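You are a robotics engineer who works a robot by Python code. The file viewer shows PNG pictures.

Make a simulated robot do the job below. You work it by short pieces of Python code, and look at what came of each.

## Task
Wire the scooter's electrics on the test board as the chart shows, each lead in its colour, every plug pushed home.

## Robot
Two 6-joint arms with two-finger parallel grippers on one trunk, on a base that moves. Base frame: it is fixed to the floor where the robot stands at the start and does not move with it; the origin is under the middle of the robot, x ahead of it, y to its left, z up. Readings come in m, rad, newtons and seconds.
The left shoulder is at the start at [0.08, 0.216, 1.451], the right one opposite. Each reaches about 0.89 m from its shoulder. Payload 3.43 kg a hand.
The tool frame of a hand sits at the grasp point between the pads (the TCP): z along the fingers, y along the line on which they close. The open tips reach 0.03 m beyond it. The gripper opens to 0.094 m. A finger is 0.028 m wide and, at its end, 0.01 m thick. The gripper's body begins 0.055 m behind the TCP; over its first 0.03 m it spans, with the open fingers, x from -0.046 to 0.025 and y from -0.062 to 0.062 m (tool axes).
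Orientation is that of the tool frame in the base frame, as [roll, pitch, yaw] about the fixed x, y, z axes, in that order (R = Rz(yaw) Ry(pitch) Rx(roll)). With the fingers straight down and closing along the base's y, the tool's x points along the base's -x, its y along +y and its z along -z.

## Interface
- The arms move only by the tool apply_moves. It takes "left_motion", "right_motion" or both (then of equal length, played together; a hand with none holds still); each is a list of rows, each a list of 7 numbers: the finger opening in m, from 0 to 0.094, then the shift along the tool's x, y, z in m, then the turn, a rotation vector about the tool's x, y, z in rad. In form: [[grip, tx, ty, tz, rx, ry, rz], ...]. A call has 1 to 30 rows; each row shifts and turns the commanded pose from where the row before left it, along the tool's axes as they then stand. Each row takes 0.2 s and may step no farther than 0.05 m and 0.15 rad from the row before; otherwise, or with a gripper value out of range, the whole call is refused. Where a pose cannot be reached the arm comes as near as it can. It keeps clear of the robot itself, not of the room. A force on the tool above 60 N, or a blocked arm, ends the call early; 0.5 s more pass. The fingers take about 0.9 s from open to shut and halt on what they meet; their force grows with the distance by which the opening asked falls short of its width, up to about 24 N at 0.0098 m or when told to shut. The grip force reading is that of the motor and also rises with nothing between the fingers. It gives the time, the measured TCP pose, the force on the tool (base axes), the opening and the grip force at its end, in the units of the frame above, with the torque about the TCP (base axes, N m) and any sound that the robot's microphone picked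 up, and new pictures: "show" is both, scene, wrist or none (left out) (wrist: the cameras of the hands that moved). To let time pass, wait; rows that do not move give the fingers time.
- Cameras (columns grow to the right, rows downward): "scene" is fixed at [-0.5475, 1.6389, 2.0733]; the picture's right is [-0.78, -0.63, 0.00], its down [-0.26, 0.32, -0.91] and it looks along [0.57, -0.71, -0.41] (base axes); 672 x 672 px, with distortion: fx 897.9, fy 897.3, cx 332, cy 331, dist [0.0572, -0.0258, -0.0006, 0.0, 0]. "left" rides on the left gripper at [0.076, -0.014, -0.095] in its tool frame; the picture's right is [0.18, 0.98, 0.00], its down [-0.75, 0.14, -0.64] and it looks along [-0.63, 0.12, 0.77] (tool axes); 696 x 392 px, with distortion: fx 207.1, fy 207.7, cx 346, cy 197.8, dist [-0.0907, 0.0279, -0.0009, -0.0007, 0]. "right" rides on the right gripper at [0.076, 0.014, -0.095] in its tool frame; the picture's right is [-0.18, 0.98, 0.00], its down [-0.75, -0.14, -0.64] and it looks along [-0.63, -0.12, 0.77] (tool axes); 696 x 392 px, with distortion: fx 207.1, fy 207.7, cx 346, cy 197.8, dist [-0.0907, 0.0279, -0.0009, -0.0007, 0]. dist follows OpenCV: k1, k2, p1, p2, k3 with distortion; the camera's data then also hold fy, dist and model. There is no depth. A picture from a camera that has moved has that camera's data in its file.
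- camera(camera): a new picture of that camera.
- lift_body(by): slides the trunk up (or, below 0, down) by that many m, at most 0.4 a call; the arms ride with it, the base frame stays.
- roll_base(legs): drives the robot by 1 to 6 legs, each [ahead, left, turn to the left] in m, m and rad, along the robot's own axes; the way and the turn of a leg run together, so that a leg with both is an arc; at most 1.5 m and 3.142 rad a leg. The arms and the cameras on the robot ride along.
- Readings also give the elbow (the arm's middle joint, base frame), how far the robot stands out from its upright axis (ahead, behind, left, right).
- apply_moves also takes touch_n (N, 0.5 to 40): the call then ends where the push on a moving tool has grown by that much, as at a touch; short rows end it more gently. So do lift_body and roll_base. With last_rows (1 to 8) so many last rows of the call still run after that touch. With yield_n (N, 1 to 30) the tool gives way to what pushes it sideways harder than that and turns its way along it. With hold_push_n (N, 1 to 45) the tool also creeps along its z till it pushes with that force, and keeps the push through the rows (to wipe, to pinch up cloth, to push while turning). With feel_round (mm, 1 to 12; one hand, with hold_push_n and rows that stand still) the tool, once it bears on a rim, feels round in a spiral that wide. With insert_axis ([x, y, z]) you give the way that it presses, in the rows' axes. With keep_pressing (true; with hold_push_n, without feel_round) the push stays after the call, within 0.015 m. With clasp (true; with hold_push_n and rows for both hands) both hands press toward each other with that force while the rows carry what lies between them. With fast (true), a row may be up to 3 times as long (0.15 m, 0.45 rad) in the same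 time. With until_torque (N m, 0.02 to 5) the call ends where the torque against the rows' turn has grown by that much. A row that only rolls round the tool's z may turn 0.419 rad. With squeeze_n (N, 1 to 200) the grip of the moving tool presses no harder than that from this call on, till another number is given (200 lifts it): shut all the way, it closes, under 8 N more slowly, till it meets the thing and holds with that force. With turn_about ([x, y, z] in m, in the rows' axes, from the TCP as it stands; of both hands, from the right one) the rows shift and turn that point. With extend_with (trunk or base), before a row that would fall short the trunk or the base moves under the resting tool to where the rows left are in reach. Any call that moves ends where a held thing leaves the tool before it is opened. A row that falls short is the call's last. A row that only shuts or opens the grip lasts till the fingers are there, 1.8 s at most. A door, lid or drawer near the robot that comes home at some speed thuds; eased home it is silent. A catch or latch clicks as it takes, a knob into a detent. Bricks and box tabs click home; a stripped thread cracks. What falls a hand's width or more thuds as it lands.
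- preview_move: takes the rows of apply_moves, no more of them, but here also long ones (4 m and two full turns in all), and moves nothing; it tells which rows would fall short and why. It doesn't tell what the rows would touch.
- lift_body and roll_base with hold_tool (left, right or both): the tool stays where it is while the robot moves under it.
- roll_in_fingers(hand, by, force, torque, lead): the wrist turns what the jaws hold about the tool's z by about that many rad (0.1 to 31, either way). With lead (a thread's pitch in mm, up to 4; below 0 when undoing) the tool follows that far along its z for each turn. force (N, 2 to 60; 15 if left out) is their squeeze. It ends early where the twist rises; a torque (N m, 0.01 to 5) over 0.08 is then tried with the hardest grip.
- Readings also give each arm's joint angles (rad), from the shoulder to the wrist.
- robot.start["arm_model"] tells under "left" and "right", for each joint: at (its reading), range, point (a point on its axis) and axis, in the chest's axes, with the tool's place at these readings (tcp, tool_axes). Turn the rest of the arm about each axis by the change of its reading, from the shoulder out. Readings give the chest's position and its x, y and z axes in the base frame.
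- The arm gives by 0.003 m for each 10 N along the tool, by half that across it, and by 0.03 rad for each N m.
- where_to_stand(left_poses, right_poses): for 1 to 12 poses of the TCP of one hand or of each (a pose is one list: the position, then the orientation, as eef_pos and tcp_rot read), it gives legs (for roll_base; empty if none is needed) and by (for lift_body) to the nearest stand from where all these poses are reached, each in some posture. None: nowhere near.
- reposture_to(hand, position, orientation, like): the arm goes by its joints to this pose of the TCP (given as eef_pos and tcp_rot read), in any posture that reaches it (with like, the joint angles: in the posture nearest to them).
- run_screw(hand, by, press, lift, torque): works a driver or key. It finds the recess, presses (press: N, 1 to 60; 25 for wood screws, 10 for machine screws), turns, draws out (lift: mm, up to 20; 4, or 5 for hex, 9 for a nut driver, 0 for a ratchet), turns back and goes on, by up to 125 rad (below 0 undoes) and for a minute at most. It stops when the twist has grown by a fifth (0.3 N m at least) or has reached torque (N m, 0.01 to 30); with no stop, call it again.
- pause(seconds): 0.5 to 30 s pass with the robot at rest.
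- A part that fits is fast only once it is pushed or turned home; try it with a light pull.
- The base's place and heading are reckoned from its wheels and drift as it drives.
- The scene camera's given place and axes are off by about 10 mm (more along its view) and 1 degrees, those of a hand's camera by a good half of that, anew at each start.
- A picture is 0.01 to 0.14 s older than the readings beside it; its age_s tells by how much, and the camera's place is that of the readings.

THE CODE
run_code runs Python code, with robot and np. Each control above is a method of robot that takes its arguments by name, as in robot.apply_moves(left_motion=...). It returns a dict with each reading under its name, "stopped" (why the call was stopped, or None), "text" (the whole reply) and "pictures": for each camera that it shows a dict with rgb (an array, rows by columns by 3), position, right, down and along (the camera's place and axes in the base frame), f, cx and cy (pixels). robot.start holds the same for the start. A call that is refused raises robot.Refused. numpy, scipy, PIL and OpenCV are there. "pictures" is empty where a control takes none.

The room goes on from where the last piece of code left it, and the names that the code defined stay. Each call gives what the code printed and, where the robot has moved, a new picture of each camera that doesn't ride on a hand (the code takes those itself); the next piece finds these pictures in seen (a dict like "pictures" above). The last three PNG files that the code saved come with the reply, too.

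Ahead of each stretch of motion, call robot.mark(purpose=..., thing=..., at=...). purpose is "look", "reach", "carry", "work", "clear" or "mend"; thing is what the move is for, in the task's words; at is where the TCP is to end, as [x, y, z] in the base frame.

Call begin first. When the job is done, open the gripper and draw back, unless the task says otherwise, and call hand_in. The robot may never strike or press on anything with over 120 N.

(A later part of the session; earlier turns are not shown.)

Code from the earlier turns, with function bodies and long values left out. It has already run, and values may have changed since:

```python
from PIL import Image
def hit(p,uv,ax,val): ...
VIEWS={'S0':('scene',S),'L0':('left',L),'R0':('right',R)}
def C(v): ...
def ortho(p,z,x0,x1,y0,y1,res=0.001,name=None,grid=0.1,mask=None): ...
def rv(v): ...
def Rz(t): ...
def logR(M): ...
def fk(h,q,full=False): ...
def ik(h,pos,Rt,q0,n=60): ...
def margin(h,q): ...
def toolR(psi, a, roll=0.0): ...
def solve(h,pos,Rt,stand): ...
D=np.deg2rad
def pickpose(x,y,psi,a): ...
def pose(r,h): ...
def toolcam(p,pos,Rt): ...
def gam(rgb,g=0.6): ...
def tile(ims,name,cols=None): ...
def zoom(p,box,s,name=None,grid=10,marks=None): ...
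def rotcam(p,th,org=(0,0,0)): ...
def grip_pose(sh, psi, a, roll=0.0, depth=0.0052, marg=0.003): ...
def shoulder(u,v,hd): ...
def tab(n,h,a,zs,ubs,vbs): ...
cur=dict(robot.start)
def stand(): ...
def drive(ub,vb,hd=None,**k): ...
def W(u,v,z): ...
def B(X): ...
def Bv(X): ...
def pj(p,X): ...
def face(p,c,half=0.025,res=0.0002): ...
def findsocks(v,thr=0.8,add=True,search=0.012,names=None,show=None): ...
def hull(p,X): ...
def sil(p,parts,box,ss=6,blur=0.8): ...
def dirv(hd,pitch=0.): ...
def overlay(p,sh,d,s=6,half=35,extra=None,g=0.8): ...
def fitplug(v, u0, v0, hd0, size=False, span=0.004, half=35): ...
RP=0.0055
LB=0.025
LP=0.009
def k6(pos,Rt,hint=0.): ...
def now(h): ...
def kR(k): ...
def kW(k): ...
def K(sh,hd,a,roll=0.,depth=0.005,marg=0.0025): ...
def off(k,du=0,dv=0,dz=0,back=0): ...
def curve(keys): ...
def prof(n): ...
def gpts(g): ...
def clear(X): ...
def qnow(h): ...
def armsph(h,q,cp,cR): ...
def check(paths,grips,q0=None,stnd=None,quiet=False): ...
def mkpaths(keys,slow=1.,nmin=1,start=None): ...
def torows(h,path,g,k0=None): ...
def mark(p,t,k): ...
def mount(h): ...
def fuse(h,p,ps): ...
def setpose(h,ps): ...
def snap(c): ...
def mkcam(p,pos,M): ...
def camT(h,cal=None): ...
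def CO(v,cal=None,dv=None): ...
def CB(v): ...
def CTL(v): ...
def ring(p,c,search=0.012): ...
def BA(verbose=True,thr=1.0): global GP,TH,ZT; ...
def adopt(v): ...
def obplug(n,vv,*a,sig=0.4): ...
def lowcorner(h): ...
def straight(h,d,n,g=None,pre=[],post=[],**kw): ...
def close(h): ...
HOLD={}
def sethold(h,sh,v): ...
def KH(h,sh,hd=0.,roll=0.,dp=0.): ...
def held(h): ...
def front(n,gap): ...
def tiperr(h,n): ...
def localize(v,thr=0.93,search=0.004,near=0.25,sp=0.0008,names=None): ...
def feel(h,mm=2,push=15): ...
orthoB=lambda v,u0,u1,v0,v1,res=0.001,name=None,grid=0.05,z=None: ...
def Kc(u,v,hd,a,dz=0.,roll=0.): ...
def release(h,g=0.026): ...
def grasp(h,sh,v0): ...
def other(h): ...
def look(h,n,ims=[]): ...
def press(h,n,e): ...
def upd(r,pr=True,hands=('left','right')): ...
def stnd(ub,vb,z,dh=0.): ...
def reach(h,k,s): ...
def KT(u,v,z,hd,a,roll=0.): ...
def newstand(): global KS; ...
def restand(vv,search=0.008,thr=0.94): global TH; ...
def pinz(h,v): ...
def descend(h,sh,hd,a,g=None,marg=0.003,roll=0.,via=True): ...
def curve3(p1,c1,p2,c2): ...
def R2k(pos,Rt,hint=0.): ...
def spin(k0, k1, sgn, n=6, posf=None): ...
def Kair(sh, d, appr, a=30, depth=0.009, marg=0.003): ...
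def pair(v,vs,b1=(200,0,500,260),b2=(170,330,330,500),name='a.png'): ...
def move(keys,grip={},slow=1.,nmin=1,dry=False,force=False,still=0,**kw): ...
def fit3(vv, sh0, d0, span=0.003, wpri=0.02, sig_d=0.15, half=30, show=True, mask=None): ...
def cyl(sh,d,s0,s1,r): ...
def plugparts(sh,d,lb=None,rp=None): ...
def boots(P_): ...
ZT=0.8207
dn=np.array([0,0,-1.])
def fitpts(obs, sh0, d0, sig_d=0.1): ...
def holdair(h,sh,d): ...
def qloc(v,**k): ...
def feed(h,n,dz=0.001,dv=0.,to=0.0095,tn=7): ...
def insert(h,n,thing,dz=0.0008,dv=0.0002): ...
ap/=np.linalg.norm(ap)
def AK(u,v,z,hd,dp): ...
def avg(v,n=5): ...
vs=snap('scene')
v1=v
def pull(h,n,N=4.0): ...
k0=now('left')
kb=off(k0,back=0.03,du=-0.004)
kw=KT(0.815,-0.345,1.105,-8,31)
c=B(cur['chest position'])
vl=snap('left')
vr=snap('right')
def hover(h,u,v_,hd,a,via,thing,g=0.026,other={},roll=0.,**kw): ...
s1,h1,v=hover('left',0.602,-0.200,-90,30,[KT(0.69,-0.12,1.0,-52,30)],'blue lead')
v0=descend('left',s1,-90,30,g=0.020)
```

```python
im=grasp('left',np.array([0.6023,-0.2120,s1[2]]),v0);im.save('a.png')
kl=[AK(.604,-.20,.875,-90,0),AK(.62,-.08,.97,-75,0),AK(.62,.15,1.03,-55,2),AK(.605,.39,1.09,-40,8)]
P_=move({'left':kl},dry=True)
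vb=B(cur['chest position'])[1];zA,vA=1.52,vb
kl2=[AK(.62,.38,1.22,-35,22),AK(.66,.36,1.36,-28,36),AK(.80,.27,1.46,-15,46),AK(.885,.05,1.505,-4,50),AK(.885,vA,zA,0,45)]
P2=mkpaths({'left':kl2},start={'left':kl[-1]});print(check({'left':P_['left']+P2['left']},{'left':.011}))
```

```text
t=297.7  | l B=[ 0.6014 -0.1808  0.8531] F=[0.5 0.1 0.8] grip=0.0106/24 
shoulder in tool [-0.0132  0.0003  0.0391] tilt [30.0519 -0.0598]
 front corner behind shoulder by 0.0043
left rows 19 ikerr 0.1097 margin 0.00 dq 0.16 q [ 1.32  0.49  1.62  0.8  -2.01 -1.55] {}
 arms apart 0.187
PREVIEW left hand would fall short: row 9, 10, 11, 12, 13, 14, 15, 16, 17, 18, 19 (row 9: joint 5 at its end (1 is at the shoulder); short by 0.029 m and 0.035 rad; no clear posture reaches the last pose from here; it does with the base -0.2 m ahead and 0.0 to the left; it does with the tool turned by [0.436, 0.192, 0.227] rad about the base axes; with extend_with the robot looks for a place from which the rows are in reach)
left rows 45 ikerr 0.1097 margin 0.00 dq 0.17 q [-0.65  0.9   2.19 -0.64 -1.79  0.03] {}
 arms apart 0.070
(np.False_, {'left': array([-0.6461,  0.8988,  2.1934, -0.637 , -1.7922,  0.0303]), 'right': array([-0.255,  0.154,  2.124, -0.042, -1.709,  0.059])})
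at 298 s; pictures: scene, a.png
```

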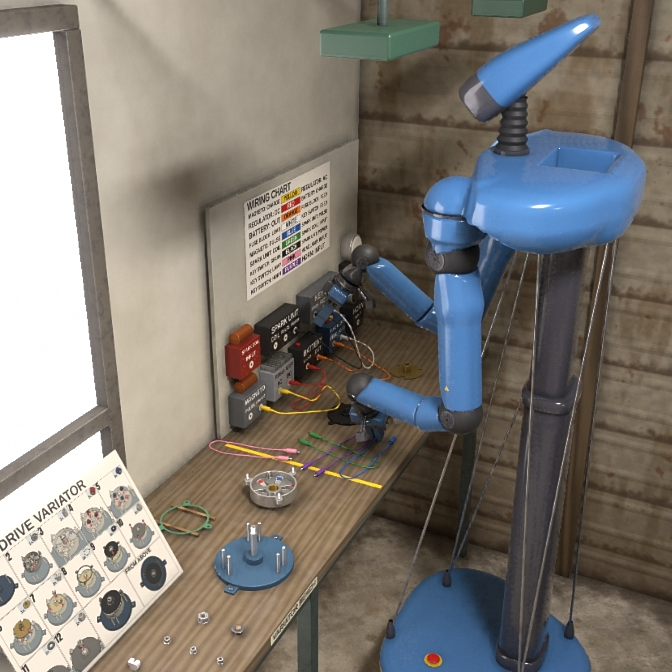

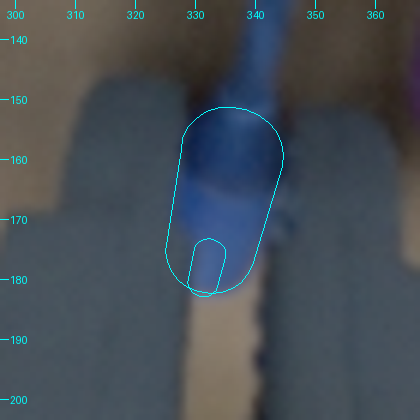

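```python
S=stand()
for p in [(.63,-.08,.95),(.66,-.05,.97),(.66,.10,1.0),(.69,.10,1.0),(.64,.25,1.04),(.62,.39,1.09),(.66,.39,1.09),(.66,.42,1.22),(.70,.42,1.36),(.74,.38,1.36),(.82,.30,1.45),(.885,.08,1.50)]:
    print(p)
    for dp in((0,15) if p[2]<1.15 else (25,40,52)):
        print('   dp',dp,[reach('left',AK(*p,hd,dp),S) for hd in(-70,-45,-20,0,20,40,60)])
```

```text
(0.63, -0.08, 0.95)
   dp 0 ['0.29', '0.26', '0.22', '0.24', '0.31', '0.20', '0.02']
   dp 15 ['0.33', '0.34', '0.29', '0.32', '0.40', '0.21', ' -- ']
(0.66, -0.05, 0.97)
   dp 0 ['0.16', '0.26', '0.20', '0.21', '0.26', '0.22', '0.03']
   dp 15 ['0.21', '0.33', '0.25', '0.26', '0.33', '0.29', '0.05']
(0.66, 0.1, 1.0)
   dp 0 [' -- ', '0.05', '0.21', '0.14', '0.12', '0.16', '0.21']
   dp 15 [' -- ', '0.12', '0.27', '0.18', '0.16', '0.21', '0.32']
(0.69, 0.1, 1.0)
   dp 0 [' -- ', '0.08', '0.26', '0.20', '0.18', '0.23', '0.20']
   dp 15 [' -- ', '0.17', '0.31', '0.22', '0.21', '0.27', '0.35']
(0.64, 0.25, 1.04)
   dp 0 [' -- ', ' -- ', ' -- ', '0.14', '0.17', '0.14', '0.18']
   dp 15 [' -- ', ' -- ', '0.10', '0.29', '0.18', '0.14', '0.18']
(0.62, 0.39, 1.09)
   dp 0 [' -- ', ' -- ', ' -- ', ' -- ', '0.07', '0.15', '0.17']
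   dp 15 [' -- ', ' -- ', ' -- ', '0.15', '0.34', '0.26', '0.24']
(0.66, 0.39, 1.09)
   dp 0 [' -- ', ' -- ', ' -- ', '0.02', '0.12', '0.18', '0.18']
   dp 15 [' -- ', ' -- ', '0.03', '0.21', '0.40', '0.32', '0.31']
(0.66, 0.42, 1.22)
   dp 25 [' -- ', ' -- ', ' -- ', '0.12', '0.26', '0.18', '0.16']
   dp 40 [' -- ', ' -- ', '0.10', '0.34', '0.35', '0.19', '0.16']
   dp 52 [' -- ', ' -- ', '0.20', '0.44', '0.42', '0.26', '0.23']
(0.7, 0.42, 1.36)
   dp 25 [' -- ', ' -- ', ' -- ', ' -- ', '0.00', ' -- ', ' -- ']
   dp 40 [' -- ', ' -- ', '0.10', '0.25', '0.27', '0.11', '0.12']
   dp 52 [' -- ', ' -- ', '0.25', '0.46', '0.27', '0.11', '0.11']
(0.74, 0.38, 1.36)
   dp 25 [' -- ', ' -- ', ' -- ', '0.00', ' -- ', ' -- ', ' -- ']
   dp 40 [' -- ', ' -- ', '0.16', '0.28', '0.20', '0.09', '0.14']
   dp 52 [' -- ', '0.02', '0.32', '0.44', '0.20', '0.09', '0.14']
(0.82, 0.3, 1.45)
   dp 25 [' -- ', ' -- ', ' -- ', ' -- ', ' -- ', ' -- ', ' -- ']
   dp 40 [' -- ', '0.04', '0.19', '0.19', '0.12', '0.11', '0.18']
   dp 52 [' -- ', '0.19', '0.40', '0.31', '0.13', '0.12', '0.27']
(0.885, 0.08, 1.5)
   dp 25 [' -- ', ' -- ', ' -- ', ' -- ', ' -- ', ' -- ', ' -- ']
   dp 40 ['0.03', '0.15', '0.08', ' -- ', ' -- ', '0.11', '0.15']
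   dp 52 ['0.19', '0.37', '0.24', '0.10', '0.13', '0.30', '0.36']
at 298 s; pictures: none, as the robot has not moved
```

```python
kl=[AK(.604,-.20,.875,-88,0),AK(.63,-.09,.95,-60,5),AK(.66,.10,1.0,-22,12),AK(.645,.26,1.04,2,15),AK(.63,.385,1.085,15,18)]
mark('carry','blue lead',kl[-1])
r=move({'left':kl},slow=1.15)
vs=snap('scene');zoom(VIEWS[vs][1],(200,360,420,560),5,'a.png',grid=20)
```

```text
left rows 22 ikerr 0.0000 margin 0.26 dq 0.12 q [ 1.3   0.03  2.13  0.7  -1.64 -0.8 ] {('fing', 'table'): (0.0142, 0)}
 arms apart 0.188
PREVIEW left hand would fall short: row 9, 10, 11, 12, 13, 14, 15, 16, 17, 18 (row 9: the arm would meet the robot's body; short by 0.01 m and 0.035 rad; another posture of the arm reaches the last pose; with extend_with the robot looks for a place from which the rows are in reach)
Traceback (most recent call last):
  File "code132", line 3, in <module>
    r=move({'left':kl},slow=1.15)
  File "code74", line 8, in move
    if not(ok or force): raise Exception('check failed')
                         ^^^^^^^^^^^^^^^^^^^^^^^^^^^^^^^
Exception: check failed
at 298 s; pictures: scene
```

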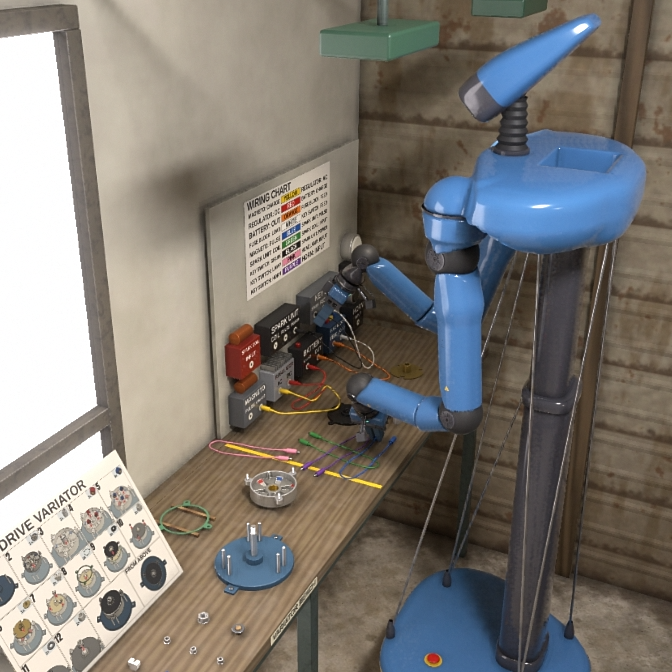

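```python
for du,dp in((.03,5),(.05,5),(.07,5),(.09,5),(.05,0)):
    kl=[AK(.605,-.20,.875,-88,0),AK(.63+du*.6,-.10,.95,-62,dp*.5),AK(.66+du,.08,1.0,-22,dp),AK(.645+du,.25,1.04,5,dp+5),AK(.63+du*.5,.385,1.085,18,15)]
    print(du,dp);P_=move({'left':kl},dry=True)
```

```text
0.03 5
left rows 20 ikerr 0.0000 margin 0.25 dq 0.11 q [ 1.22  0.05  2.15  0.59 -1.64 -0.69] {}
 arms apart 0.187
PREVIEW left hand would fall short: row 11, 12, 13, 14, 15 (row 11: the arm would meet the robot's body; short by 0.013 m and 0.052 rad; another posture of the arm reaches the last pose; with extend_with the robot looks for a place from which the rows are in reach)
0.05 5
left rows 20 ikerr 0.0000 margin 0.29 dq 0.11 q [ 1.19  0.06  2.14  0.58 -1.62 -0.68] {}
 arms apart 0.187
0.07 5
left rows 20 ikerr 0.0000 margin 0.33 dq 0.11 q [ 1.17  0.07  2.13  0.56 -1.61 -0.66] {}
 arms apart 0.187
0.09 5
left rows 20 ikerr 0.0000 margin 0.37 dq 0.12 q [ 1.14  0.08  2.11  0.55 -1.59 -0.64] {}
 arms apart 0.187
0.05 0
left rows 20 ikerr 0.0000 margin 0.29 dq 0.11 q [ 1.19  0.06  2.14  0.58 -1.62 -0.68] {}
 arms apart 0.187
at 298 s; pictures: scene
```

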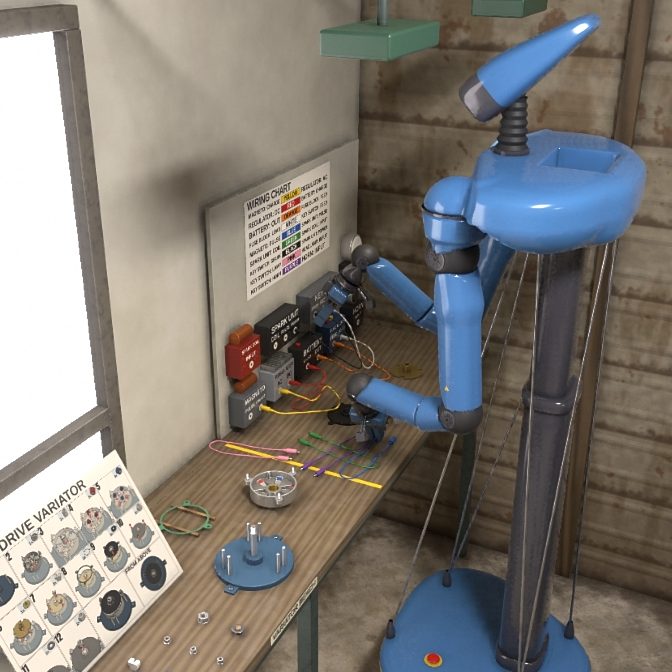

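```python
du,dp=.06,5
kl=[AK(.605,-.20,.875,-88,0),AK(.63+du*.6,-.10,.95,-62,dp*.5),AK(.66+du,.08,1.0,-22,dp),AK(.645+du,.25,1.04,5,dp+5),AK(.63+du*.5,.385,1.085,18,15)]
mark('carry','blue lead',kl[-1])
r=move({'left':kl},slow=1.15)
vs=snap('scene');zoom(VIEWS[vs][1],(200,360,420,560),5,'a.png',grid=20)
```

```text
left rows 22 ikerr 0.0000 margin 0.31 dq 0.10 q [ 1.18  0.06  2.13  0.57 -1.61 -0.67] {('fing', 'table'): (0.0146, 0)}
 arms apart 0.188
t=302.6  | l B=[0.6268 0.3721 1.1055] F=[-0.5  0.2 -0.6] grip=0.0106/24 
  err mm [ 2.  -1.4  2.2] deg [-0.46 -0.13  0.39]
at 303 s; pictures: scene, a.png
```

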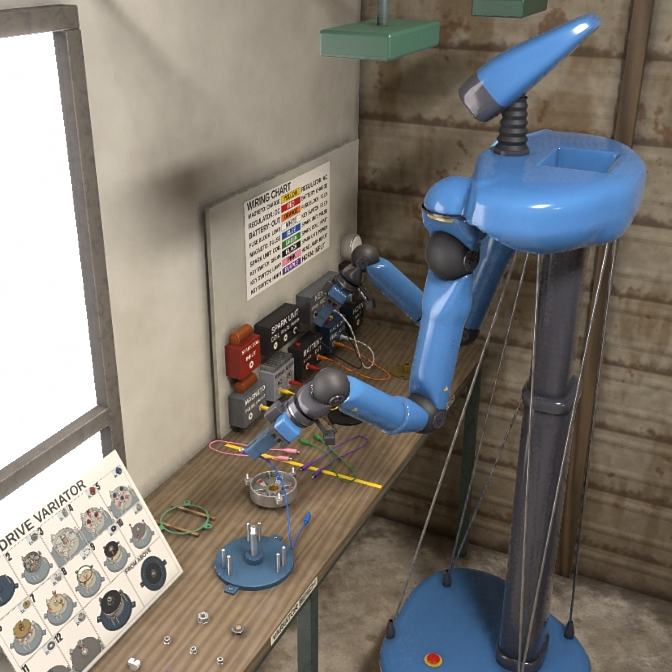

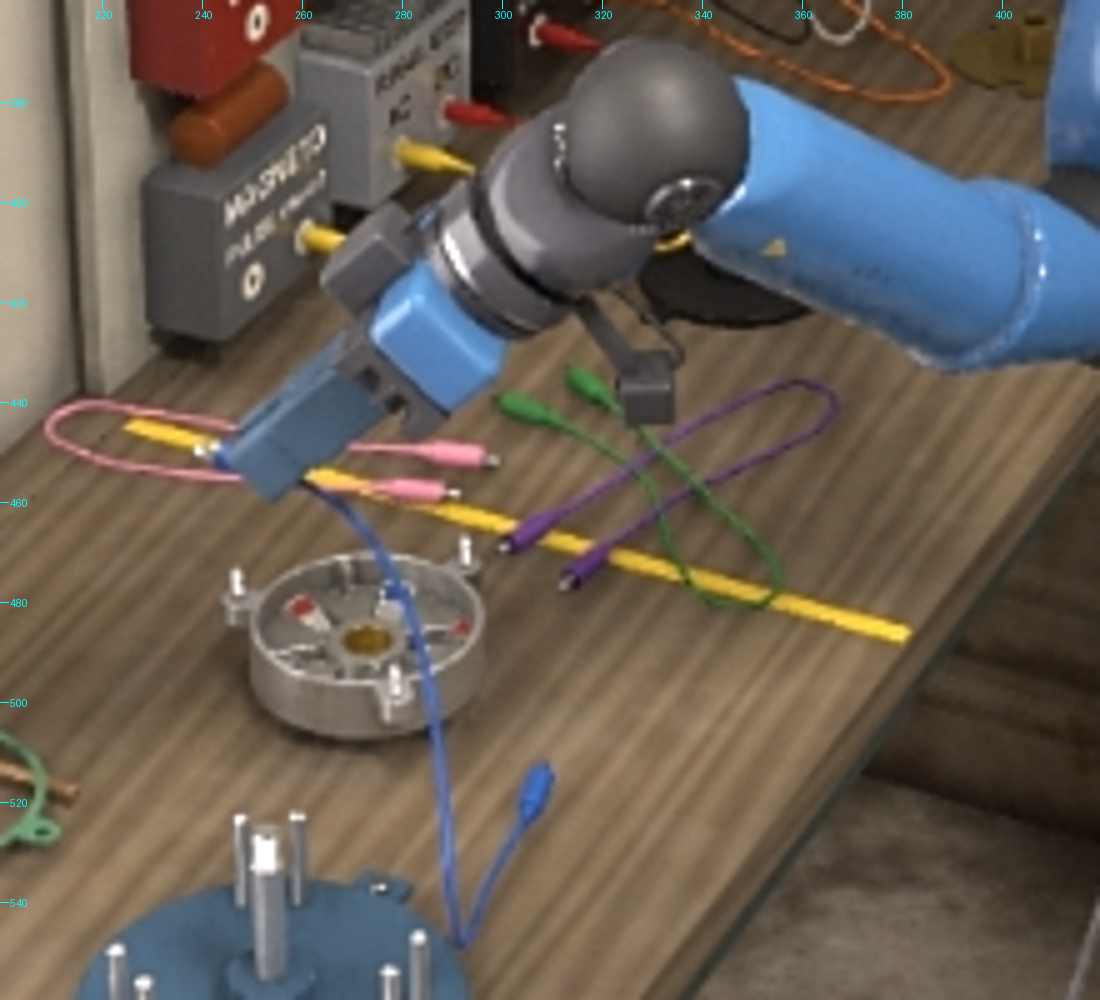

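```python
v=snap('left');zoom(gam(VIEWS[v][1]['rgb'],.8),(0,0,696,392),2,'a.png',grid=0)
print(hit(CB(vs),(307,517),2,ZT+.005),hit(CB(vs),(291.5,548),2,ZT+.002))
zA,vA=1.52,vb
kl=[AK(.685,.36,1.2,8,34),AK(.73,.335,1.32,-3,48),AK(.83,.26,1.44,-12,52),AK(.89,.05,1.50,-12,52),AK(.885,vA,zA,0,45)]
shB=np.array([.838,vA-.004,zA-.47]);kg=Kair(shB,dn,ap,depth=.008,marg=.0025);kp=off(kg,back=0);kp[:3]-=ap*.075
k0=now('right');kr=spin(k0,kp,+1,5,lambda t:k0[:3]+(kp[:3]-k0[:3])*t+np.array([-.01,0,.01])*np.sin(np.pi*t))
P_=move({'left':kl,'right':kr},{'right':0.04},dry=True,slow=1.15)
```

```text
[0.6061 0.2079 0.8257] [0.5869 0.3202 0.8227]
left rows 28 ikerr 0.0000 margin 0.12 dq 0.17 q [-0.65  0.9   2.19 -0.64 -1.79  0.03] {}
right rows 28 ikerr 0.0000 margin 0.30 dq 0.10 q [ 0.02 -0.1   2.09  0.8  -1.28  2.29] {}
 arms apart 0.131
at 303 s; pictures: scene, a.png
```

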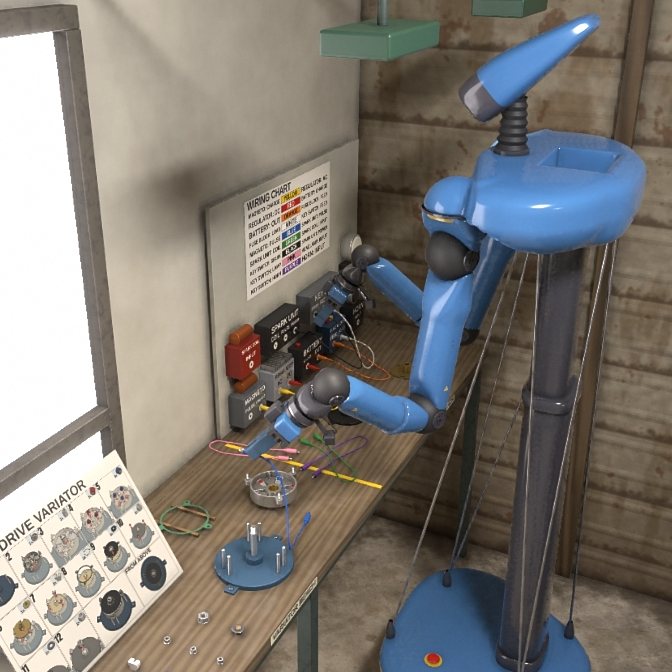

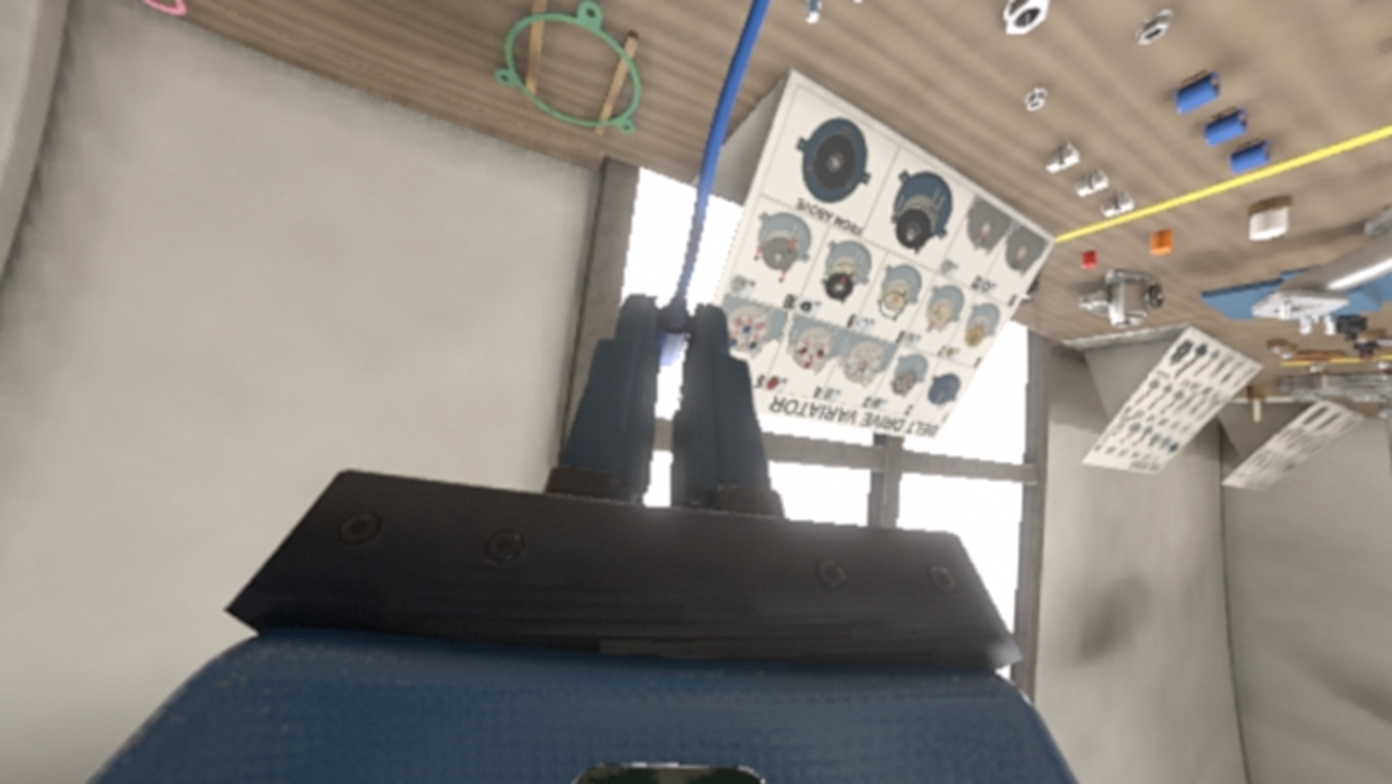

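```python
mark('carry','blue lead',kl[-1])
r=move({'left':kl,'right':kr},{'right':0.04},slow=1.25)
upd(robot.pause(seconds=3.5))
v=snap('right');vs=snap('scene');qloc(v)
def showair(v,vs,sh):
    c1=pj(CB(v),sh-dn*.012);c2=pj(CB(vs),sh-dn*.012);print(c1,c2)
    tile([zoom(gam(avg(v),.7),(c1[0]-40,c1[1]-40,c1[0]+40,c1[1]+40),9,grid=10),zoom(gam(avg(vs),.7),(c2[0]-20,c2[1]-20,c2[0]+20,c2[1]+20),18,grid=5)],'a.png')
showair(v,vs,shB)
```

```text
left rows 30 ikerr 0.0000 margin 0.12 dq 0.15 q [-0.65  0.9   2.19 -0.64 -1.79  0.03] {}
right rows 30 ikerr 0.0000 margin 0.30 dq 0.09 q [ 0.02 -0.1   2.09  0.8  -1.28  2.29] {}
 arms apart 0.131
t=309.6  | l B=[ 0.8433 -0.1989  1.5192] F=[-0.4  0.2  0. ] grip=0.0106/24 | r B=[ 0.7756 -0.2829  1.0804] F=[-0.7 -0.1  0. ] grip=0.0397/0 
  err mm [-0.5  2.   1.9] deg [-0.02  0.41  0.17]
  err mm [-0.1 -0.1  1.2] deg [ 0.11  0.18 -0.07]
t=313.1  | l B=[ 0.8441 -0.1998  1.5189] F=[ 0.6 -0.3 -0.1] grip=0.0106/24 | r B=[ 0.7757 -0.283   1.0804] F=[0.  0.2 0.2] grip=0.0397/0 
[335.8634  87.1609] [299.7594 338.6715]
at 315 s; pictures: scene, a.png
```

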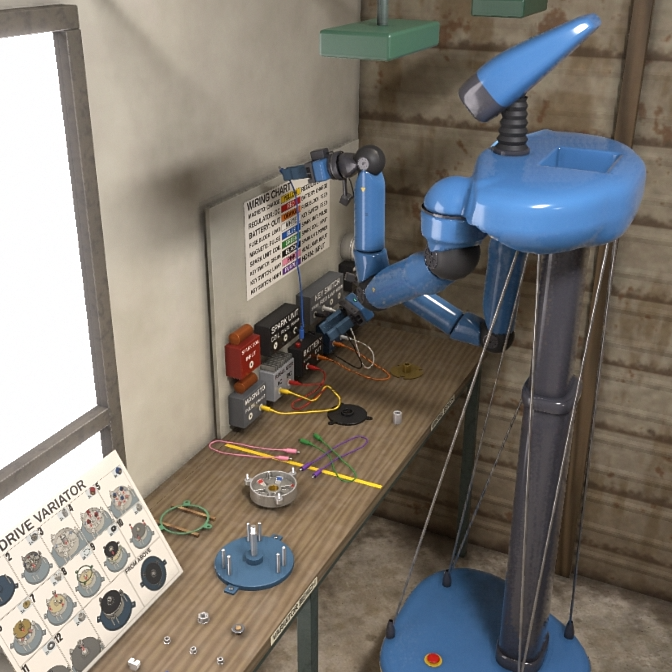

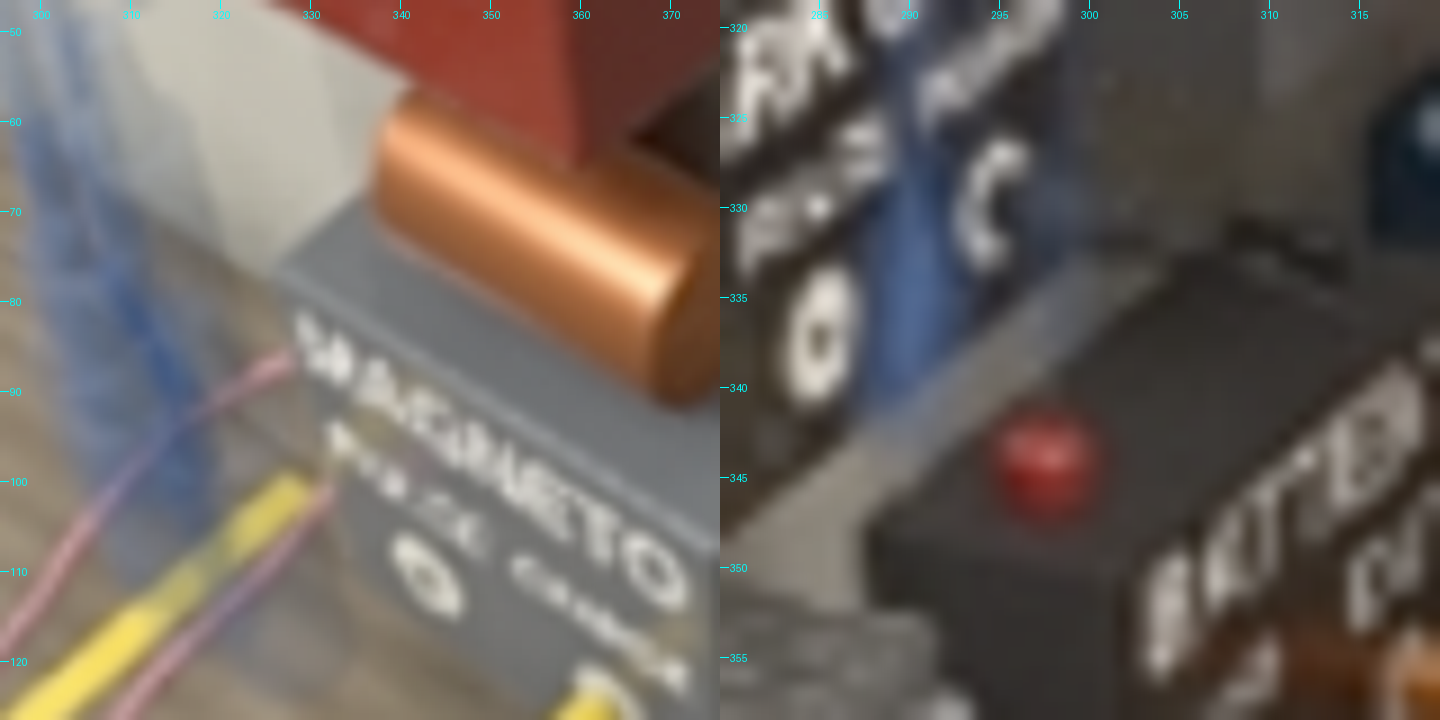

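```python
def track(col,n=4,dt=0.5):
    o=[]
    for i in range(n):
        robot.pause(seconds=dt);p=robot.camera(camera='right')['pictures']['right'];o.append(zoom(gam(p['rgb'],.7),(285,40,395,140),3,grid=20))
    return o
upd(robot.pause(seconds=4))
tile(track(0,3),'b.png')
upd(robot.pause(seconds=0.5))
v=snap('right');vs=snap('scene');qloc(v);showair(v,vs,shB)
```

```text
t=321.0  | l B=[ 0.8441 -0.1998  1.5189] F=[-0.5  0.1  0.7] grip=0.0106/24 | r B=[ 0.7757 -0.283   1.0804] F=[0.1 0.5 0.6] grip=0.0397/0 
t=323.0  | l B=[ 0.8441 -0.1998  1.5189] F=[0.5 0.3 0.1] grip=0.0106/24 | r B=[ 0.7757 -0.283   1.0804] F=[0.  1.1 0.8] grip=0.0397/0 
[335.9062  87.2018] [299.7594 338.6715]
at 323 s; pictures: scene, b.png, a.png
```

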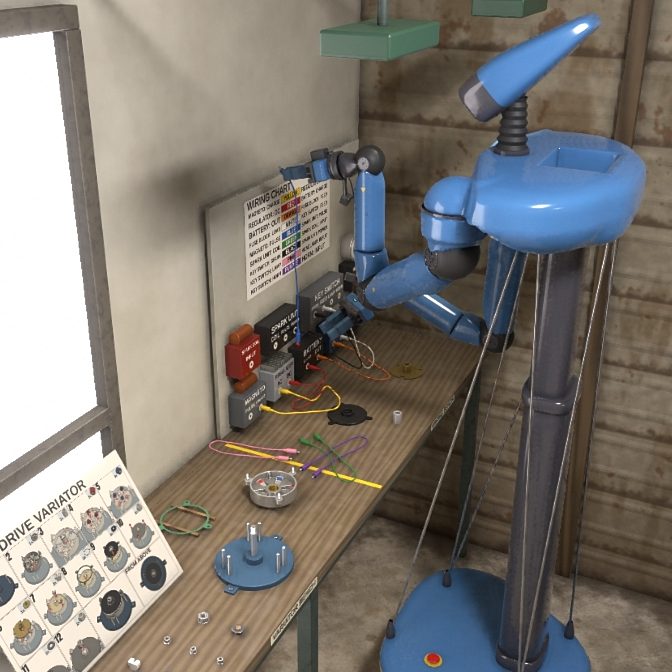

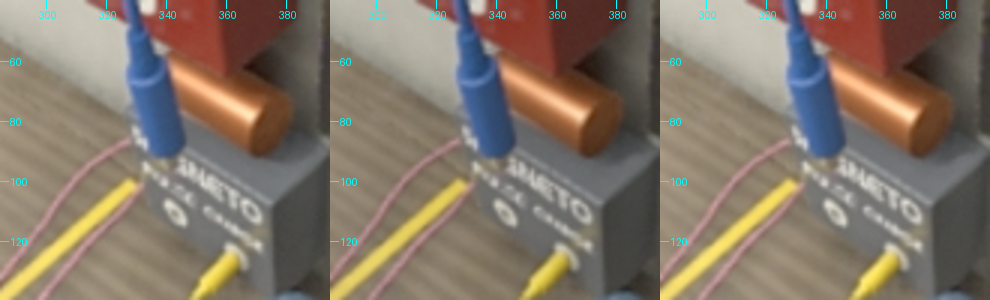

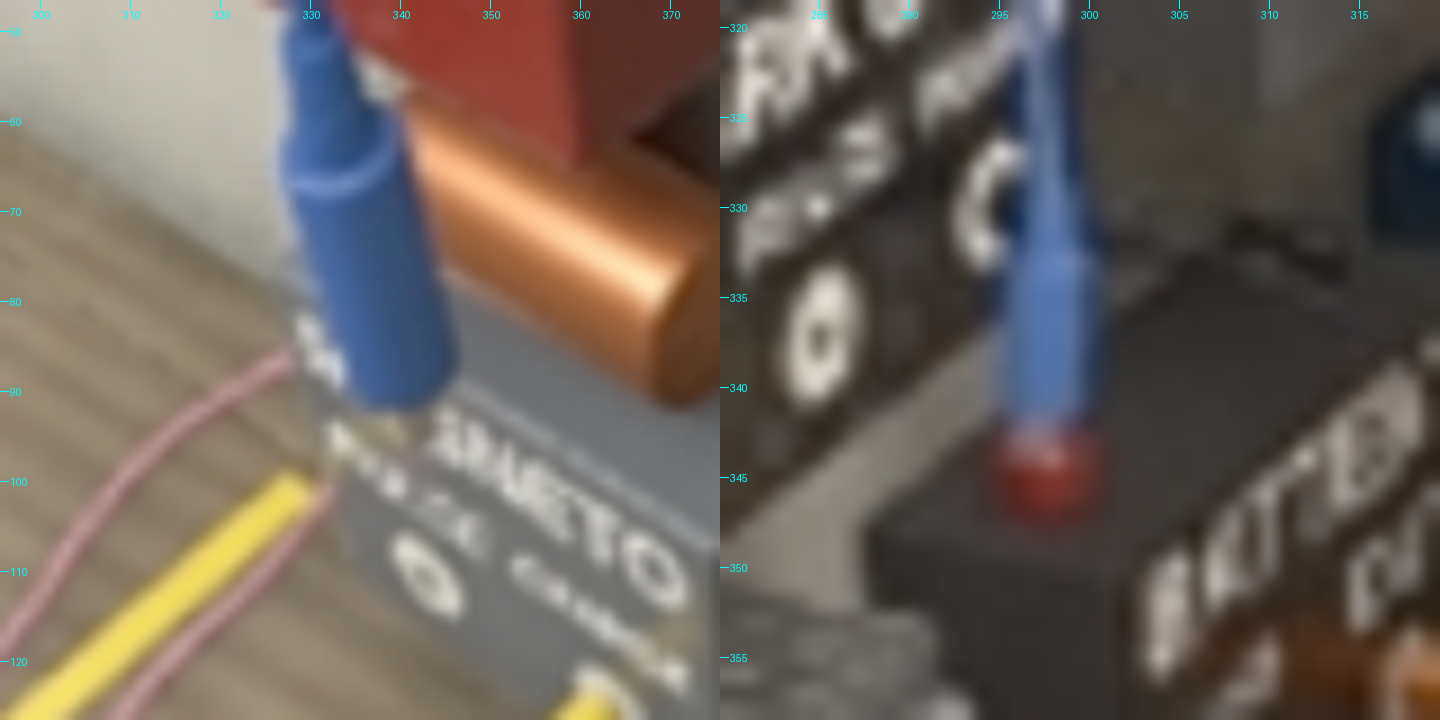

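```python
o1=[(v,-LB,(333.3,63.5),.5),(v,0,(339.8,87.7),.5),(v,LP,(341.5,94),1.5)]
shB,dB=fitpts(o1+[(vs,-LB,(297.9,333.2),.6),(vs,0,(297.7,341.7),.6)],shB,dn)
def takeair(thing):
    global v,v1
    kg=Kair(shB,dB,ap,depth=.008,marg=.0025);mark('reach',thing,kg);v1=v
    r=move({'right':[kg]},{'right':0.032},slow=2,still=1)
    v=snap('right');qloc(v);c=pj(CB(v),shB-dB*.01)
    tile([overlay(CB(v),shB,dB,g=.7,half=35,s=10),zoom(gam(avg(v),.7),(c[0]-35,c[1]-35,c[0]+35,c[1]+35),10,grid=10)],'a.png')
    print(pj(CB(v),shB-dB*LB),pj(CB(v),shB))
takeair('blue lead')
```

```text
sh [ 0.8442 -0.2011  1.0546] d [ 0.048  0.028 -0.998] res [-0.1  0.1 -0.2  0.1  0.1  0.7 -0.6 -0.7 -1.  -0.7  0.3 -0.5]
right rows 6 ikerr 0.0000 margin 0.49 dq 0.04 q [-0.15  0.03  1.93  0.73 -1.11  2.35] {}
 arms apart 0.124
t=324.7  | r B=[ 0.8278 -0.2209  1.0842] F=[-0.2 -0.5 -0.3] grip=0.0315/0 
  err mm [0.4 0.3 1.7] deg [0.19 0.32 0.05]
[342.5767 156.4745] [348.2797 173.4008]
at 325 s; pictures: scene, a.png
```

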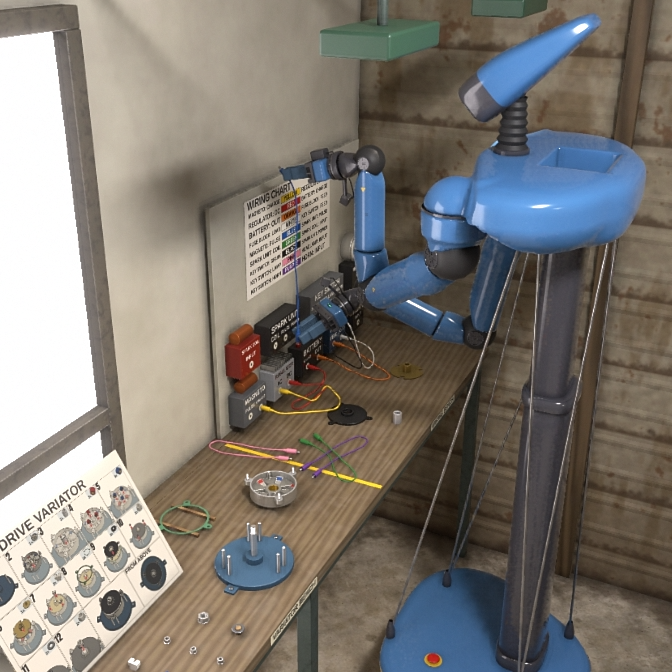

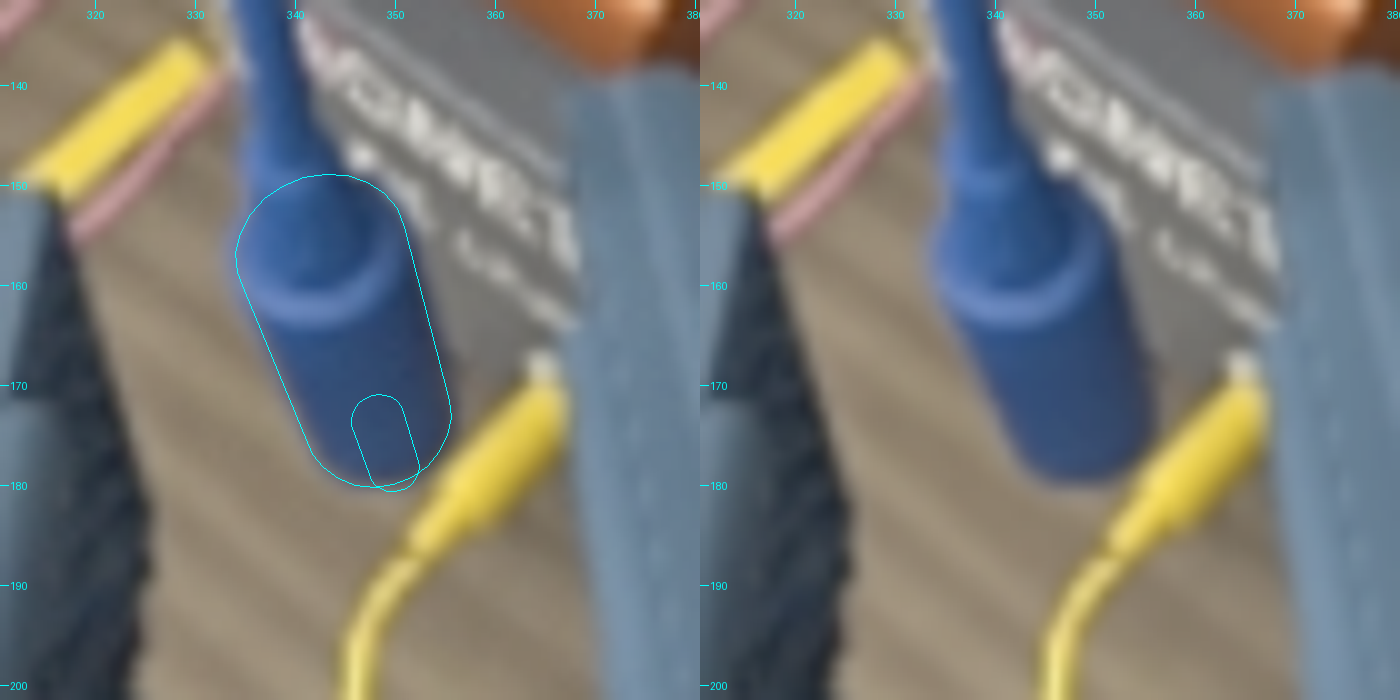

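```python
holdair('right',shB,dB);close('right')
v=snap('right');overlay(CB(v),*held('right'),g=.7,half=35,s=10).save('a.png')
k0=now('right');k1=KH('right',front('su_pulse',0.03)+np.array([0,0,.012]));k2=KH('right',front('su_pulse',0.008))
kr=spin(k0,k1,-1,5,lambda t:k0[:3]+(k1[:3]-k0[:3])*t+np.array([-.015,0,.03])*np.sin(np.pi*t))+[k2]
k3=KH('left',front('mag_pulse',0.008))
kl=[AK(.875,-.13,1.36,0,32),AK(.86,-.055,1.17,0,14),AK(.865,-.06,.98,0,3),AK(.88,-.075,.885,0,0),k3]
P_=move({'left':kl,'right':kr},dry=True);boots(P_)
```

```text
in tool [-0.0127  0.0002  0.036 ] [-0.8631 -0.0008  0.505 ] 30.332645146582426
t=325.6  | r B=[ 0.8268 -0.2221  1.0824] F=[ 0.8 -0.6 -0.1] grip=0.0107/25 
left rows 22 ikerr 0.0000 margin 0.15 dq 0.13 q [-0.22  0.2   1.4  -0.12 -1.08  0.25] {}
right rows 22 ikerr 0.0000 margin 0.39 dq 0.13 q [-0.32  0.28  1.75 -0.16 -1.52  0.28] {}
 arms apart 0.099
boots apart [0.39 0.37 0.33 0.3  0.28 0.25 0.23 0.22 0.21 0.2  0.2  0.19 0.19 0.19 0.19 0.2  0.21 0.22 0.24 0.25 0.25 0.25]
at 326 s; pictures: scene, a.png
```

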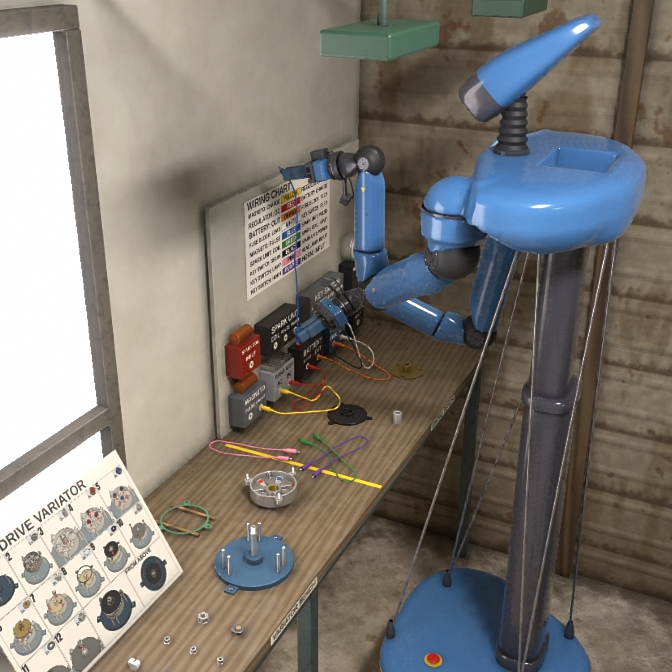

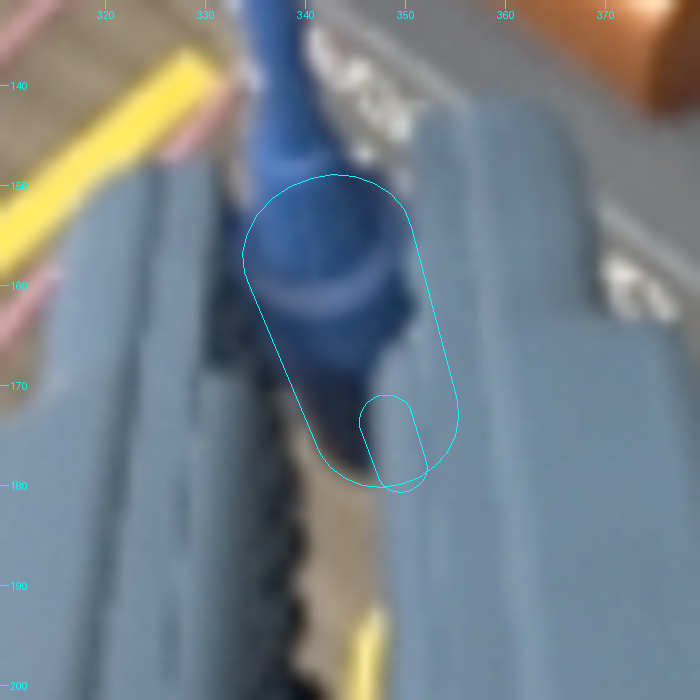

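```python
HOLD['right']=(HOLD['right'][0]+0.0006*np.array([.75,0,.64]),HOLD['right'][1])
k1=KH('right',front('su_pulse',0.03)+np.array([0,0,.012]));k2=KH('right',front('su_pulse',0.008))
kr=spin(k0,k1,-1,5,lambda t:k0[:3]+(k1[:3]-k0[:3])*t+np.array([-.015,0,.03])*np.sin(np.pi*t))+[k2]
mark('carry','blue lead',k3)
r=move({'left':kl,'right':kr},still=1)
v=look('left','mag_pulse')
```

```text
left rows 22 ikerr 0.0000 margin 0.15 dq 0.13 q [-0.22  0.2   1.4  -0.12 -1.08  0.25] {}
right rows 22 ikerr 0.0000 margin 0.39 dq 0.13 q [-0.32  0.28  1.75 -0.16 -1.52  0.28] {}
 arms apart 0.099
t=330.7  | l B=[ 0.8722 -0.0784  0.8958] F=[-1.   0.3 -0.1] grip=0.0106/24 | r B=[ 0.8791 -0.2805  1.043 ] F=[-0.1 -0.6  0. ] grip=0.0107/24 
  err mm [-3.8 -1.1  0.5] deg [ 0.52 -0.03 -0.03]
  err mm [ 1.  -0.4 -0.3] deg [-0.13 -0.25  0.03]
L186 
  no rings
  pin tip minus socket (mm) [-11.5  -1.5  -0. ] dir [ 1.     0.009 -0.001]
at 331 s; pictures: scene, a.png
```

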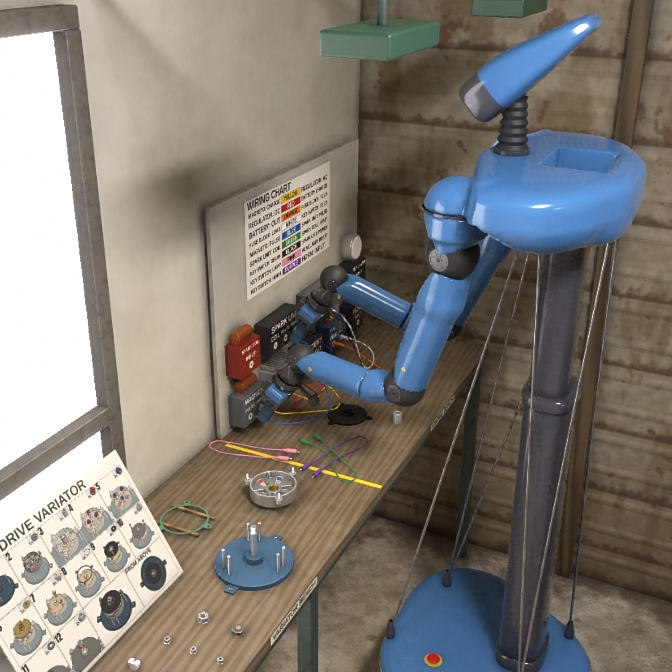

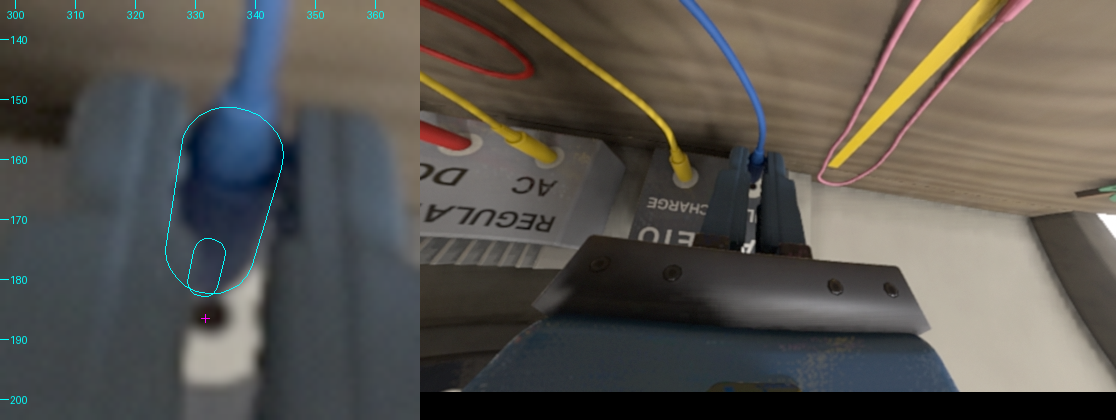

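```python
ok=insert('left','mag_pulse','blue lead',dz=0.0003,dv=0.0004);print(ok)
```

```text
pin tip minus socket (mm) [-11.5  -1.5  -0. ] dir [ 1.     0.009 -0.001]
t=333.3 stopped in row 11 (left hand): the force on the tool changed by as much as was asked; the  | l B=[ 0.8876 -0.0775  0.8963] F=[-0.2 -0.2  0.1] grip=0.0106/24 
  pin tip minus socket (mm) [ 3.6  0.5 -0.1] dir [ 1.     0.007 -0.012]
t=335.1  | l B=[ 0.8949 -0.0768  0.895 ] F=[-13.7   0.1   0.8] grip=0.0106/24 ['heard: snap']
  pin tip minus socket (mm) [10.2 -0.5 -1.9] dir [ 1.     0.007 -0.023]
  travel past the catch 6.6 mm
t=336.4  | l B=[ 0.8937 -0.0767  0.8957] F=[ 3.8 -0.7 -1.9] grip=0.0106/24 
  pin tip minus socket (mm) [ 9.4 -0.4 -0.6] dir [ 1.     0.006 -0.003]
  mean pull [ 2.7 -0.9 -1.6]
  HOLDS
L190 
  no rings
  pin tip minus socket (mm) [ 9.4 -0.4 -0.6] dir [ 1.     0.006 -0.003]
True
at 336 s; pictures: scene, a.png
```

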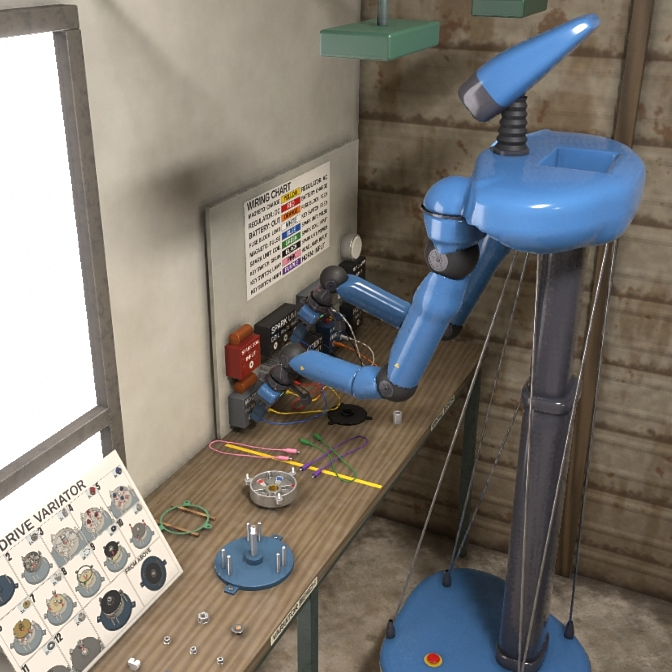

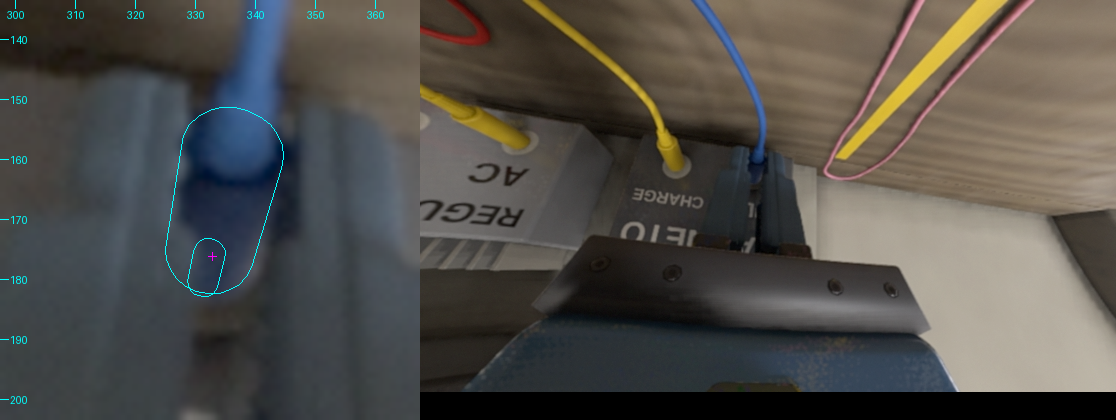

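```python
mark('clear','blue lead',now('left'));release('left',0.026)
v=look('right','su_pulse')
```

```text
t=338.8  | l B=[ 0.8926 -0.0777  0.8951] F=[-0.3 -0.1  0.5] grip=0.0257/0 
R191 coil_in [ 1.1 -0.1] 0.96; su_coil [ 0.9 -0.1] 0.96; ks_horn [-2.7 -0.1] 0.95
  local [ 0.2 -0.8 -0. ] cost 0.5
  pin tip minus socket (mm) [-9.4  0.4 -0.6] dir [ 1.    -0.001 -0.004]
at 339 s; pictures: scene, a.png
```

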